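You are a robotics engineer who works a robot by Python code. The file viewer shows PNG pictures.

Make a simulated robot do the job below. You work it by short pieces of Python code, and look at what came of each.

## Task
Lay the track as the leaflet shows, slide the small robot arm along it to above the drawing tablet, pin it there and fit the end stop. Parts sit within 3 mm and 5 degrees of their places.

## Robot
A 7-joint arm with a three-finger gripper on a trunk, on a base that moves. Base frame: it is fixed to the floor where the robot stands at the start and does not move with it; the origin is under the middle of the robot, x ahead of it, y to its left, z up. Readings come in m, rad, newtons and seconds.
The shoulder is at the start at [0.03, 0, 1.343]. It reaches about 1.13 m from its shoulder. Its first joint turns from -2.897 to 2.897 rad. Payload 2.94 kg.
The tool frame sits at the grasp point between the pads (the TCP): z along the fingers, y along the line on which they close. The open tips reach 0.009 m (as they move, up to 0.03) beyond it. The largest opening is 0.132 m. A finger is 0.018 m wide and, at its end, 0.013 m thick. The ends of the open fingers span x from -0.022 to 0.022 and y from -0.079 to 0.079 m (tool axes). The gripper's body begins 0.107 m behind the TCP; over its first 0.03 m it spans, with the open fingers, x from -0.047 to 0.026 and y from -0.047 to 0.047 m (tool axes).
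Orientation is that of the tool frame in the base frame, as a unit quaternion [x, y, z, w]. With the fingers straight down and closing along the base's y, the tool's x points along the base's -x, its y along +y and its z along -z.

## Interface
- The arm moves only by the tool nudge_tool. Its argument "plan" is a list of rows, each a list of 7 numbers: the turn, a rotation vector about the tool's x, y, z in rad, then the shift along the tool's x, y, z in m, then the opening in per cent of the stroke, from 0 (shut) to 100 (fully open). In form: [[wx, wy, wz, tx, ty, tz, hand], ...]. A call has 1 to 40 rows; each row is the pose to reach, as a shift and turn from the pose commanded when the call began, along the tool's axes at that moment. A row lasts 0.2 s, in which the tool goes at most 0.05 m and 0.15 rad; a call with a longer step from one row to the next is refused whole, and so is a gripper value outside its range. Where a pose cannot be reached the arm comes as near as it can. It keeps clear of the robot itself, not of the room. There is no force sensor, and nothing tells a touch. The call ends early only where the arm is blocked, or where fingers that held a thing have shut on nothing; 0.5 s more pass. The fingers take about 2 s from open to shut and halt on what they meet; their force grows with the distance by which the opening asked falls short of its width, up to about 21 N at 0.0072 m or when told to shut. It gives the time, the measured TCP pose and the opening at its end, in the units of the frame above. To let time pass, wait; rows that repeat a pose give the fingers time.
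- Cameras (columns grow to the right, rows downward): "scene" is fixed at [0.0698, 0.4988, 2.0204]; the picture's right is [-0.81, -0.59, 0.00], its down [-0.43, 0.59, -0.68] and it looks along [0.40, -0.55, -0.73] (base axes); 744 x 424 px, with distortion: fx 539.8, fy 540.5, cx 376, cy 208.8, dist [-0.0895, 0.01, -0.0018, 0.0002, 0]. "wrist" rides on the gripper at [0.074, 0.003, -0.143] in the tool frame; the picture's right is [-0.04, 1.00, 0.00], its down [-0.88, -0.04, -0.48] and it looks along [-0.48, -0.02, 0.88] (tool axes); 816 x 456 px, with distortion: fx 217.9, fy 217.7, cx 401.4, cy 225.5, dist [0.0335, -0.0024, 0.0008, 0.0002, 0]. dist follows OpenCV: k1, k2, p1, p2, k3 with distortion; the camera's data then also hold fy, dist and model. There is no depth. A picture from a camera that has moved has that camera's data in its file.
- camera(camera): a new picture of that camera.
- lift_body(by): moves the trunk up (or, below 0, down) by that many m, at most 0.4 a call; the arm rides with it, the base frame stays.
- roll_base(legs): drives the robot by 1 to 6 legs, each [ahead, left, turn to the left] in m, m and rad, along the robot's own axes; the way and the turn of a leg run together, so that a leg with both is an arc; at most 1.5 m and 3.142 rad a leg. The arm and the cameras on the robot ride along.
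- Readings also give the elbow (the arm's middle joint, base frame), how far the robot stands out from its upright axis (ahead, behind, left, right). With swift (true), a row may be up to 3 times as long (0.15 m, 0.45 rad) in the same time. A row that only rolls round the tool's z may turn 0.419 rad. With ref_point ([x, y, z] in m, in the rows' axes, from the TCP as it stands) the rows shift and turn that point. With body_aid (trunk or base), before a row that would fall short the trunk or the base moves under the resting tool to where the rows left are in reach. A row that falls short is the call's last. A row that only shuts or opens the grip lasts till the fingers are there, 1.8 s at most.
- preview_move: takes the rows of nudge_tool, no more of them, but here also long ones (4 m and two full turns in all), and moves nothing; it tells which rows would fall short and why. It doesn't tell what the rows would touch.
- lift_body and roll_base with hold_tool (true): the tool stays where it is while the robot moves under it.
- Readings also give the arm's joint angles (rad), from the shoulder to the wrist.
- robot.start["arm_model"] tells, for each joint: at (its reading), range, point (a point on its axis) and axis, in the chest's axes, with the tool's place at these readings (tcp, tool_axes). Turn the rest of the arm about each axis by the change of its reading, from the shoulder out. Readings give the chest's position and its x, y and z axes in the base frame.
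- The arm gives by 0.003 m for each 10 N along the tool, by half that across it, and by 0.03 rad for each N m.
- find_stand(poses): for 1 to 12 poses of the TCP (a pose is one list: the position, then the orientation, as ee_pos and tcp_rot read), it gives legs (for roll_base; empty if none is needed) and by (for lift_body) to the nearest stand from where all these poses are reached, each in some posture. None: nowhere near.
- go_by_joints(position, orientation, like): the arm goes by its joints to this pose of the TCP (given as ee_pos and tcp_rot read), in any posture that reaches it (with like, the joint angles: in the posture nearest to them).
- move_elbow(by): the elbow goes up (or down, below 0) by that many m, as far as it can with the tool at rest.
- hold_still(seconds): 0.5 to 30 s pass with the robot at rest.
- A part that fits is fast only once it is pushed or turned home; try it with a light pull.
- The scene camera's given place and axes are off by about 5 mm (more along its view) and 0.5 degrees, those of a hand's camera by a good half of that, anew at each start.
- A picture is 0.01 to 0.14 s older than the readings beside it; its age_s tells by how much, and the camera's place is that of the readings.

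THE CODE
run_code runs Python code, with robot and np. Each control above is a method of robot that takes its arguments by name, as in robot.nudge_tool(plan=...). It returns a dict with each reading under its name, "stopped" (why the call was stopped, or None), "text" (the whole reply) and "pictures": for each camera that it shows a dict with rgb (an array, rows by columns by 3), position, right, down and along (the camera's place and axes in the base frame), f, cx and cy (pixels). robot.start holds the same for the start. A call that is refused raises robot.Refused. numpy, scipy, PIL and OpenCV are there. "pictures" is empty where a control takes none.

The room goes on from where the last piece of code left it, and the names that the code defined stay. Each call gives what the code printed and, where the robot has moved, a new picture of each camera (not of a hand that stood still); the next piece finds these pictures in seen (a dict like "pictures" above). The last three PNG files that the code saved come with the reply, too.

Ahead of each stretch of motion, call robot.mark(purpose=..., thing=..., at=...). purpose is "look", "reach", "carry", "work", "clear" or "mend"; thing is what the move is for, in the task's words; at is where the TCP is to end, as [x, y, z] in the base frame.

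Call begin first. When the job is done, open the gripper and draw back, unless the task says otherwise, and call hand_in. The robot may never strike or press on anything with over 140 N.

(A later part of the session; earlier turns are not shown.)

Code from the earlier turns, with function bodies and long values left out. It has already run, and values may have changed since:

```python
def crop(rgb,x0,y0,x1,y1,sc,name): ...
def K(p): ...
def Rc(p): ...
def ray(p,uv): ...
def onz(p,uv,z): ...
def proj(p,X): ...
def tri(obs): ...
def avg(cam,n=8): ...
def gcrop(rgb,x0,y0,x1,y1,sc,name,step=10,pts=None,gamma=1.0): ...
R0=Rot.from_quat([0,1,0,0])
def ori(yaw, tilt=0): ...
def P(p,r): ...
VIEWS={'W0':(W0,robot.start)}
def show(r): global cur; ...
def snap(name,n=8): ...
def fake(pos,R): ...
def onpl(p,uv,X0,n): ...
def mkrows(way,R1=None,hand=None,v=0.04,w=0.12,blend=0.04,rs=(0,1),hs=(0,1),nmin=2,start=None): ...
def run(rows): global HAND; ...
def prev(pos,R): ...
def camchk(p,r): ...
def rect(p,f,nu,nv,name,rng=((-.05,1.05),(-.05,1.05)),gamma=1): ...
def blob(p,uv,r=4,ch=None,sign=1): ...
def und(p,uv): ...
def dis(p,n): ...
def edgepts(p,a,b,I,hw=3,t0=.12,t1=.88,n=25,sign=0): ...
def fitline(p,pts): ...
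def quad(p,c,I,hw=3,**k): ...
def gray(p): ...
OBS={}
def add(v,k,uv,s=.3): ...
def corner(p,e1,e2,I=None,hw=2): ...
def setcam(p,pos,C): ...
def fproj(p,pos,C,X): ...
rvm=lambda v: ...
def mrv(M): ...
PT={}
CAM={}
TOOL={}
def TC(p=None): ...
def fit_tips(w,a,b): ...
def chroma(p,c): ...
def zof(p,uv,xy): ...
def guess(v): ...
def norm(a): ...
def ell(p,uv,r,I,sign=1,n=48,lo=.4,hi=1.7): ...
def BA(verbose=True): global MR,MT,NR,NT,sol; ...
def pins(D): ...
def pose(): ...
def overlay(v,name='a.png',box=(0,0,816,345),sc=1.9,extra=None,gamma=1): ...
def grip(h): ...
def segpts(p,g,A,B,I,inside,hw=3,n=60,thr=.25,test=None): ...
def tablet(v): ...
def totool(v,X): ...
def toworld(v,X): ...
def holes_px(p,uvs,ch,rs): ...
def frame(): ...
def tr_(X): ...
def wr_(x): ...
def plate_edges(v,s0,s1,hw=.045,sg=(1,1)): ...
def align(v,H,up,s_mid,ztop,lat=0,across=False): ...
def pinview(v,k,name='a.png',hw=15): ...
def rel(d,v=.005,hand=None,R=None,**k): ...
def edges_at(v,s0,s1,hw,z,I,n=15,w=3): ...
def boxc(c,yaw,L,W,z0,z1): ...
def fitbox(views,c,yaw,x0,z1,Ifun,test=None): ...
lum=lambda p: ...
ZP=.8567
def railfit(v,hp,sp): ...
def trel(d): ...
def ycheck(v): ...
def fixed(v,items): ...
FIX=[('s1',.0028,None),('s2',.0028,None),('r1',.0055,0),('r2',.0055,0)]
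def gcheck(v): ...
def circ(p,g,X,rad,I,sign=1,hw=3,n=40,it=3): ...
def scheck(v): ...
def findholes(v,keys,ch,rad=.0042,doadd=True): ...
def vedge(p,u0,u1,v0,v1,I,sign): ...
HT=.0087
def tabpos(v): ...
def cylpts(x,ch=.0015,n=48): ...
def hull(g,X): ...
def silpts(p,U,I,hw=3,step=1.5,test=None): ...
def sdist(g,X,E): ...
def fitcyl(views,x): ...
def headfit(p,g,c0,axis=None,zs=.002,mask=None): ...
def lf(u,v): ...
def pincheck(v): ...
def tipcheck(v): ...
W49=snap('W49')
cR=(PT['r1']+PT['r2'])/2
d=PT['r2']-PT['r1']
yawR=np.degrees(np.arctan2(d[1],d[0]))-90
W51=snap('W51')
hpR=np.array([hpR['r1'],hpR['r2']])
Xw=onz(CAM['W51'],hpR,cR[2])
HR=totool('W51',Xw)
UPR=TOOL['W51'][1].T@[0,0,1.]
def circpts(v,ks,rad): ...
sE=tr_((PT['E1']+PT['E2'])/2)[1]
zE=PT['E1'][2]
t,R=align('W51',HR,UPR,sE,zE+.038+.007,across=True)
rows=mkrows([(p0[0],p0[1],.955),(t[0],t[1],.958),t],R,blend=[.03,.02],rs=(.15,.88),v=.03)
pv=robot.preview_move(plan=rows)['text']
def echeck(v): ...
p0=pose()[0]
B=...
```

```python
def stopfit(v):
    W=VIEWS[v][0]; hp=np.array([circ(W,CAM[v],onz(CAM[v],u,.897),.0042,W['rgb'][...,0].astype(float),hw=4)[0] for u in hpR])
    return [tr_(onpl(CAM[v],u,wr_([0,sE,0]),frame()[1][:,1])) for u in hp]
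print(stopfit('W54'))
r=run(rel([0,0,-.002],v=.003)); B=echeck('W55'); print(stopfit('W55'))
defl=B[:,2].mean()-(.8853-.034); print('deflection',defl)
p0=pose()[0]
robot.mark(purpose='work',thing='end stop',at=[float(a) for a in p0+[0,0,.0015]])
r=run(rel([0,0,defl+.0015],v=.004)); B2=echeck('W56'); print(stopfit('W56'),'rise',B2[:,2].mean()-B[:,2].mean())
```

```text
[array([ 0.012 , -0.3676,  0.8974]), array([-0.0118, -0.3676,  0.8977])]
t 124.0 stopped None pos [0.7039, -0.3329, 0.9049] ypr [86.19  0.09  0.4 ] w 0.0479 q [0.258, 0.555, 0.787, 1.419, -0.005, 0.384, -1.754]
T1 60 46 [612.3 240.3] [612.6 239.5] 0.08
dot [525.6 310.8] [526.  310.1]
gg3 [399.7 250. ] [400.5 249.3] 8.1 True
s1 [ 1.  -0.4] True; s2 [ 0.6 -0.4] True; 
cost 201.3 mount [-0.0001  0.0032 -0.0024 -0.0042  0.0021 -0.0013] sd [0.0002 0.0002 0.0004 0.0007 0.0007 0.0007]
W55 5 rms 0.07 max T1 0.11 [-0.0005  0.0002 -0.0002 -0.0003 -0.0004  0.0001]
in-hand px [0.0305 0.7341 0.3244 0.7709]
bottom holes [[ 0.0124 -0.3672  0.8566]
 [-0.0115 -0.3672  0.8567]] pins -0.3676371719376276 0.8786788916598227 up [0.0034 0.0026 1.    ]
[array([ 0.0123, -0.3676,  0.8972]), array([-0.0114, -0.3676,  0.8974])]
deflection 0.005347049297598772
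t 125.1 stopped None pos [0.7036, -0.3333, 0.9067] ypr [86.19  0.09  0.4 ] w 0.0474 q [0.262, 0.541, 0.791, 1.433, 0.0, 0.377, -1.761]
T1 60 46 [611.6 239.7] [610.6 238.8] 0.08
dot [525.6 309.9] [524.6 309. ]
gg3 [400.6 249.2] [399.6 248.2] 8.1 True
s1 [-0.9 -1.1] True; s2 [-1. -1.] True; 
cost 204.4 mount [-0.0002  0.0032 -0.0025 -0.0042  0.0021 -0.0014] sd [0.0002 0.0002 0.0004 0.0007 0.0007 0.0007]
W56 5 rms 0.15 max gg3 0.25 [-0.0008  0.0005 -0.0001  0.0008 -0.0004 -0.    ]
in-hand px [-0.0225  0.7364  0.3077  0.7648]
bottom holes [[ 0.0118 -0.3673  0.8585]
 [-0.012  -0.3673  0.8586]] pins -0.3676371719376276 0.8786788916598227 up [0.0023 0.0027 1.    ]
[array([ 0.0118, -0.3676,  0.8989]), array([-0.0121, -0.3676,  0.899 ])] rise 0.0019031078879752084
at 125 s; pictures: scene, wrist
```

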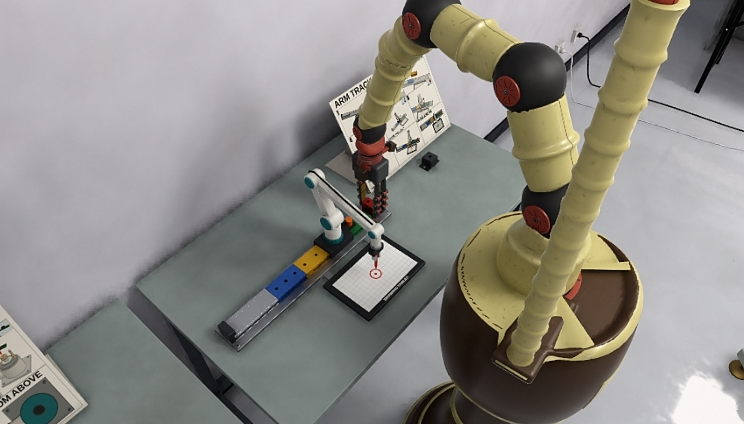

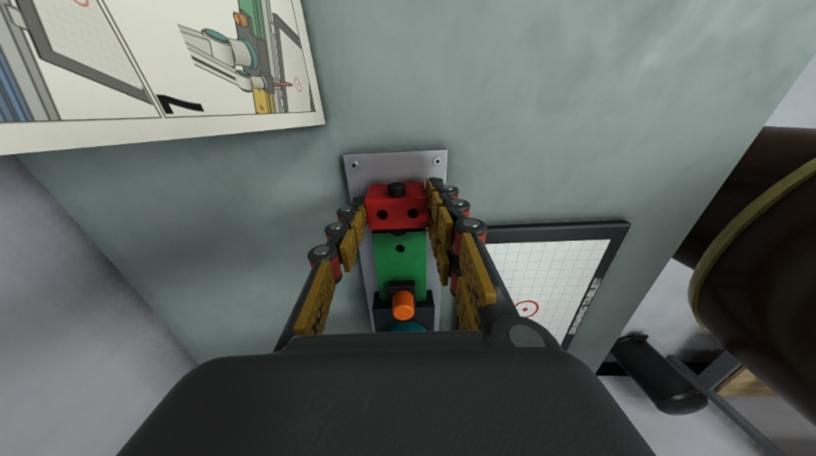

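```python
p0=pose()[0]
robot.mark(purpose='work',thing='end stop',at=[float(a) for a in p0-[0,0,.002]])
r=run(rel([0,0,-.0037],v=.003))
end=np.array([0.62,-0.38,1.04])
robot.mark(purpose='clear',thing='end stop',at=[float(a) for a in end])
r=run(grip(52))
W57=snap('W57'); tablet('W57'); findholes('W57',['gg3'],1); fixed('W57',FIX[:2]); BA(False); print(stopfit('W57'))
p0=pose()[0]
r=run(mkrows([p0+[0,0,.07],end],hand=100,blend=.035,hs=(.25,.9),v=.03))
W58=snap('W58'); tablet('W58'); findholes('W58',['gg3'],1); fixed('W58',FIX[:2]); S58=avg('scene',10)
gcrop(S58['rgb'],205,150,440,360,6,'a.png',20,gamma=.8); gcrop(W58['rgb'],240,150,520,345,5,'b.png',20,gamma=.8)
```

```text
t 125.7 stopped None pos [0.7035, -0.3336, 0.9056] ypr [86.19  0.09  0.4 ] w 0.0474 q [0.262, 0.546, 0.792, 1.429, 0.002, 0.375, -1.763]
t 127.5 stopped None pos [0.704, -0.3331, 0.9034] ypr [86.6   0.08 -0.08] w 0.0684 q [0.262, 0.55, 0.794, 1.426, 0.005, 0.367, -1.775]
T1 51 47 [616. 244.] [615.4 243.5] 0.08
gg3 [400.8 251.6] [400.6 251.2] 8.2 True
s1 [-0.3 -0.5] True; s2 [-0.3 -0.4] True; 
cost 206.4 mount [-0.0002  0.0032 -0.0025 -0.0042  0.0021 -0.0015] sd [0.0002 0.0002 0.0004 0.0007 0.0007 0.0007]
W57 4 rms 0.08 max s1 0.11 [-0.0003 -0.0003 -0.0008  0.0002 -0.0012 -0.0001]
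[array([ 0.0116, -0.3676,  0.897 ]), array([-0.0123, -0.3676,  0.8973])]
t 129.8 stopped None pos [0.6194, -0.3792, 1.0414] ypr [86.6  -0.08 -0.08] w 0.1321 q [0.403, 0.173, 0.771, 1.73, 0.009, 0.464, -1.92]
T0 60 60 [405.8 226.4] [405.  226.7] 0.05
T1 60 31 [480.3 223.7] [479.8 224.5] 0.04
T2 31 59 [467.9 306.9] [467.5 307.6] 0.05
T3 59 60 [408.6 308.2] [408.2 309.1] 0.05
gg3 [351.1 227.4] [350.7 228. ] 7.8 True
s1 [-0.4  0.7] True; s2 [-0.5  0.8] True;
at 130 s; pictures: scene, wrist, a.png, b.png
```

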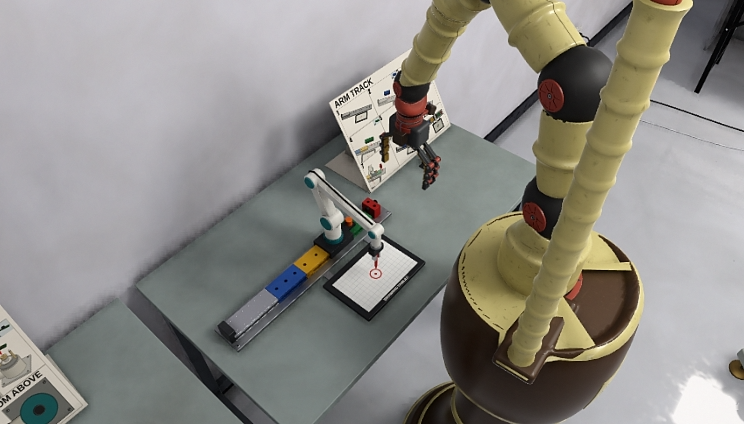

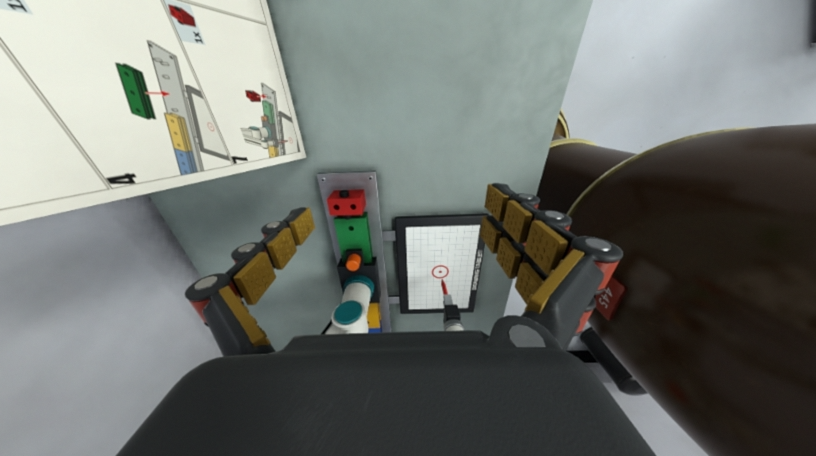

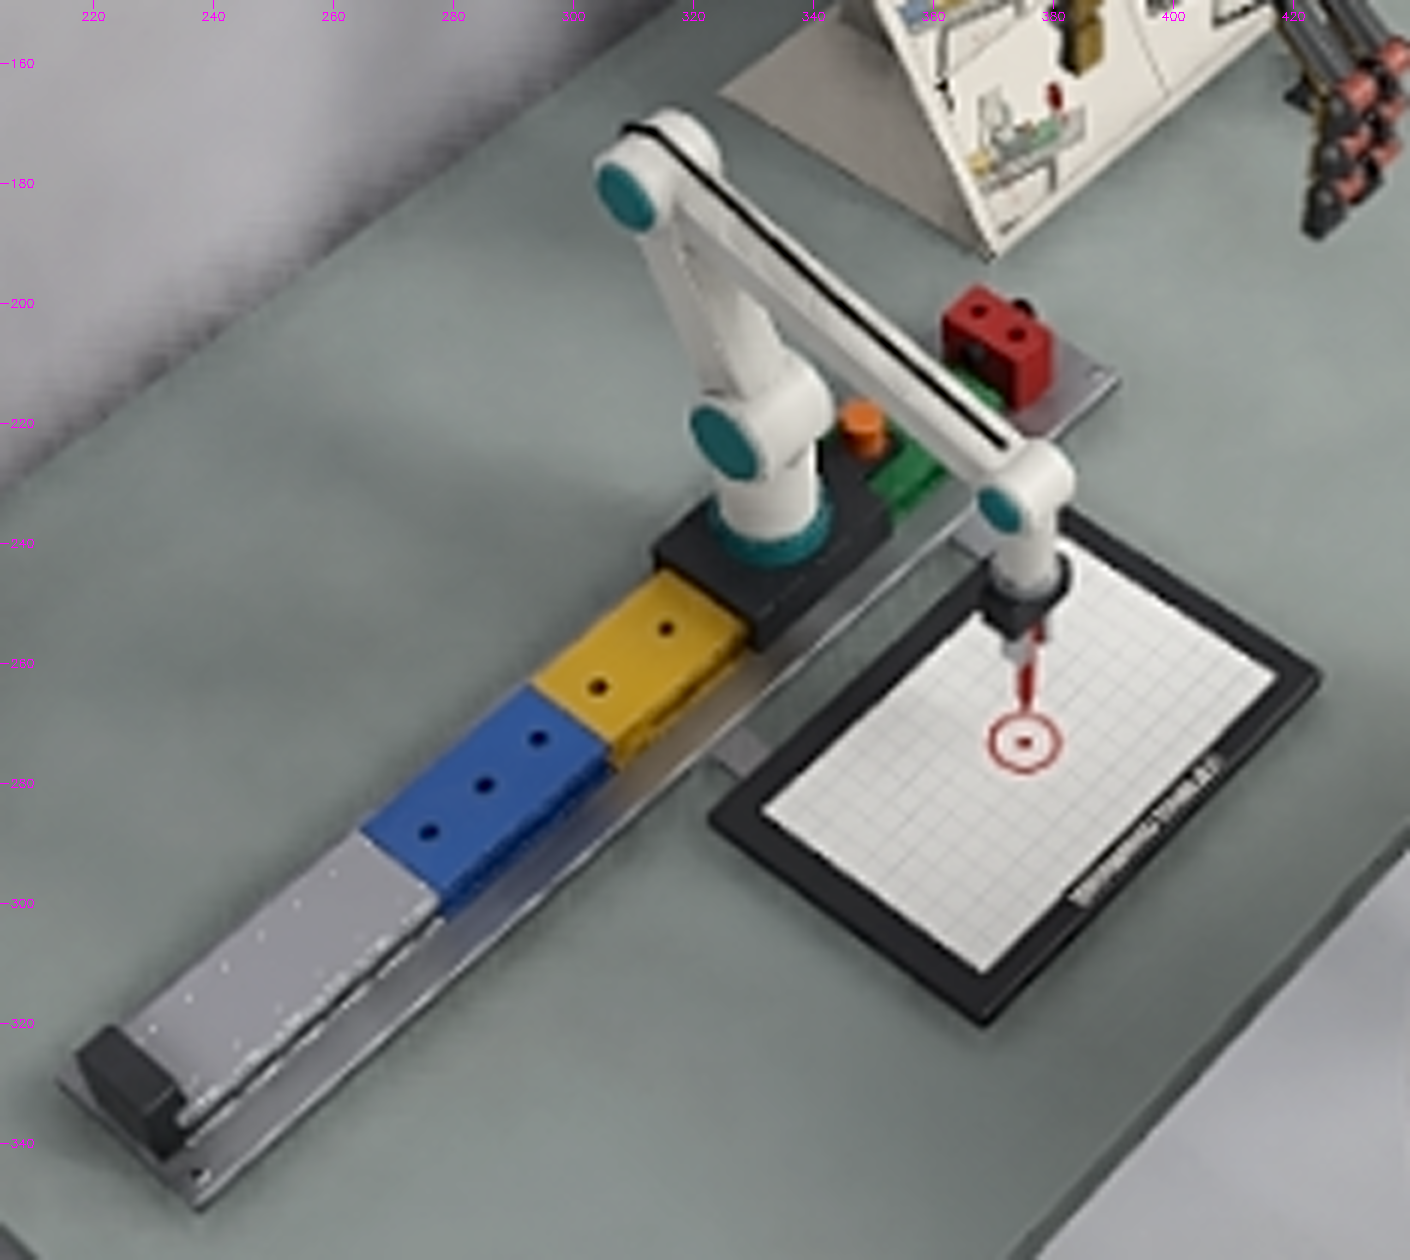

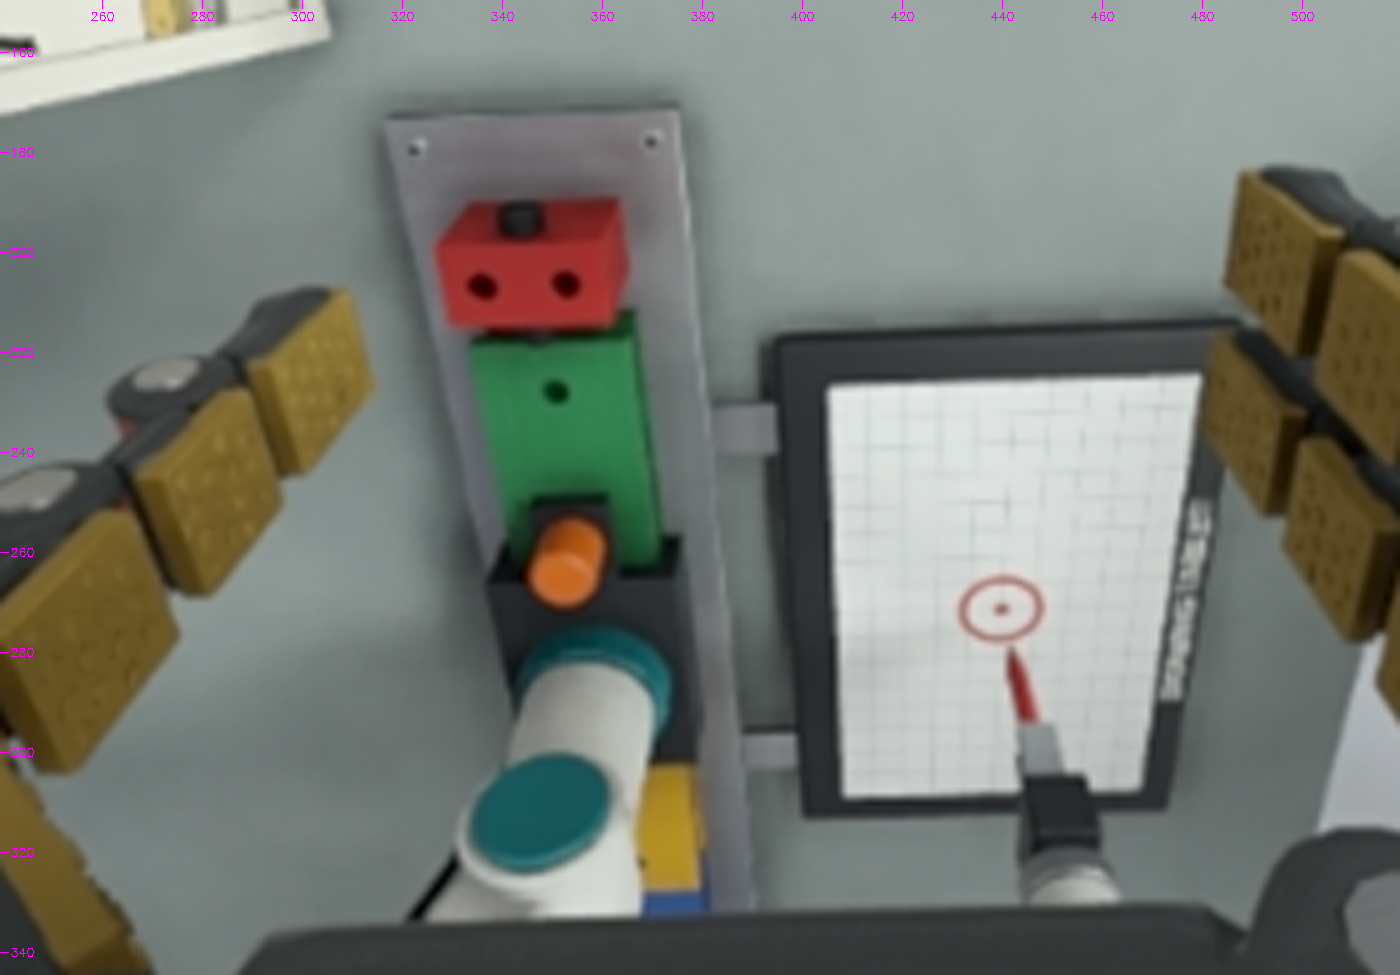

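```python
BA(False); gS=CAM['S0']; gW=CAM['W58']
for a,b in [((367.5,201.3),(336,206.7)),((374,205.2),(353,206.2))]: X,e=tri([(gS,blob(S58,a,2.2,0)),(gW,blob(W58,b,4,0))]); print('stop hole',tr_(X),e)
X,e=tri([(gS,(348.1,218.7)),(gW,(352,265.3)),(CAM['W54'],(403.7,312))]); print('pin top',tr_(X),e,'expected z',PT['gg2'][2]+HT+.02)
X,e=tri([(gS,(375.2,268.3)),(gW,(441.8,279))]); print('pen',tr_(X),e,'dot',tr_(PT['dot']))
for k in ('bb1','bb2','bb3','yy1','yy2'): print(k,tr_(onz(gS,blob(S58,OBS['S0',k][0],3),PT[k][2])))
print('gg3',tr_(onz(gW,OBS['W58','gg3'][0],PT['gg3'][2])),'dowels',tr_([PT['P%d'%i] for i in range(1,7)])[:,1])
print('stop bottom',zof(gW,(363.5,189.3),wr_([-.0243,sE-.0125,0]))[0],'plate',PT['gg3'][2]-.024)
```

```text
cost 210.4 mount [-0.0002  0.0031 -0.0025 -0.0041  0.0024 -0.0014] sd [0.0002 0.0002 0.0003 0.0006 0.0007 0.0007]
W58 7 rms 0.22 max T0 0.47 [-0.0005  0.0005 -0.0004 -0.0008  0.0002 -0.0004]
stop hole [ 0.0117 -0.3674  0.8963] [0.0, 0.0]
stop hole [-0.0124 -0.3674  0.8965] [0.0001, 0.0001]
pin top [-0.0004 -0.2727  0.9119] [0.0006, 0.0001, 0.0005] expected z 0.9113136111225315
pen [-0.1502 -0.2103  0.8816] [0.0004, 0.0004] dot [-0.1503 -0.21    0.8601]
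bb1 [0.0002 0.     0.8826]
bb2 [-0.0002 -0.0318  0.8826]
bb3 [-0.0001 -0.0638  0.8826]
yy1 [-0.0004 -0.0998  0.8829]
yy2 [-0.0004 -0.1421  0.8829]
gg3 [-0.0002 -0.3242  0.8826] dowels [ 0.     -0.064  -0.0999 -0.1839 -0.2198 -0.3238]
stop bottom 0.8611660712676781 plate 0.8586170449406153
at 130 s; pictures: none, as the robot has not moved
```

Request:
hand_in()

```text
Handed in.
```

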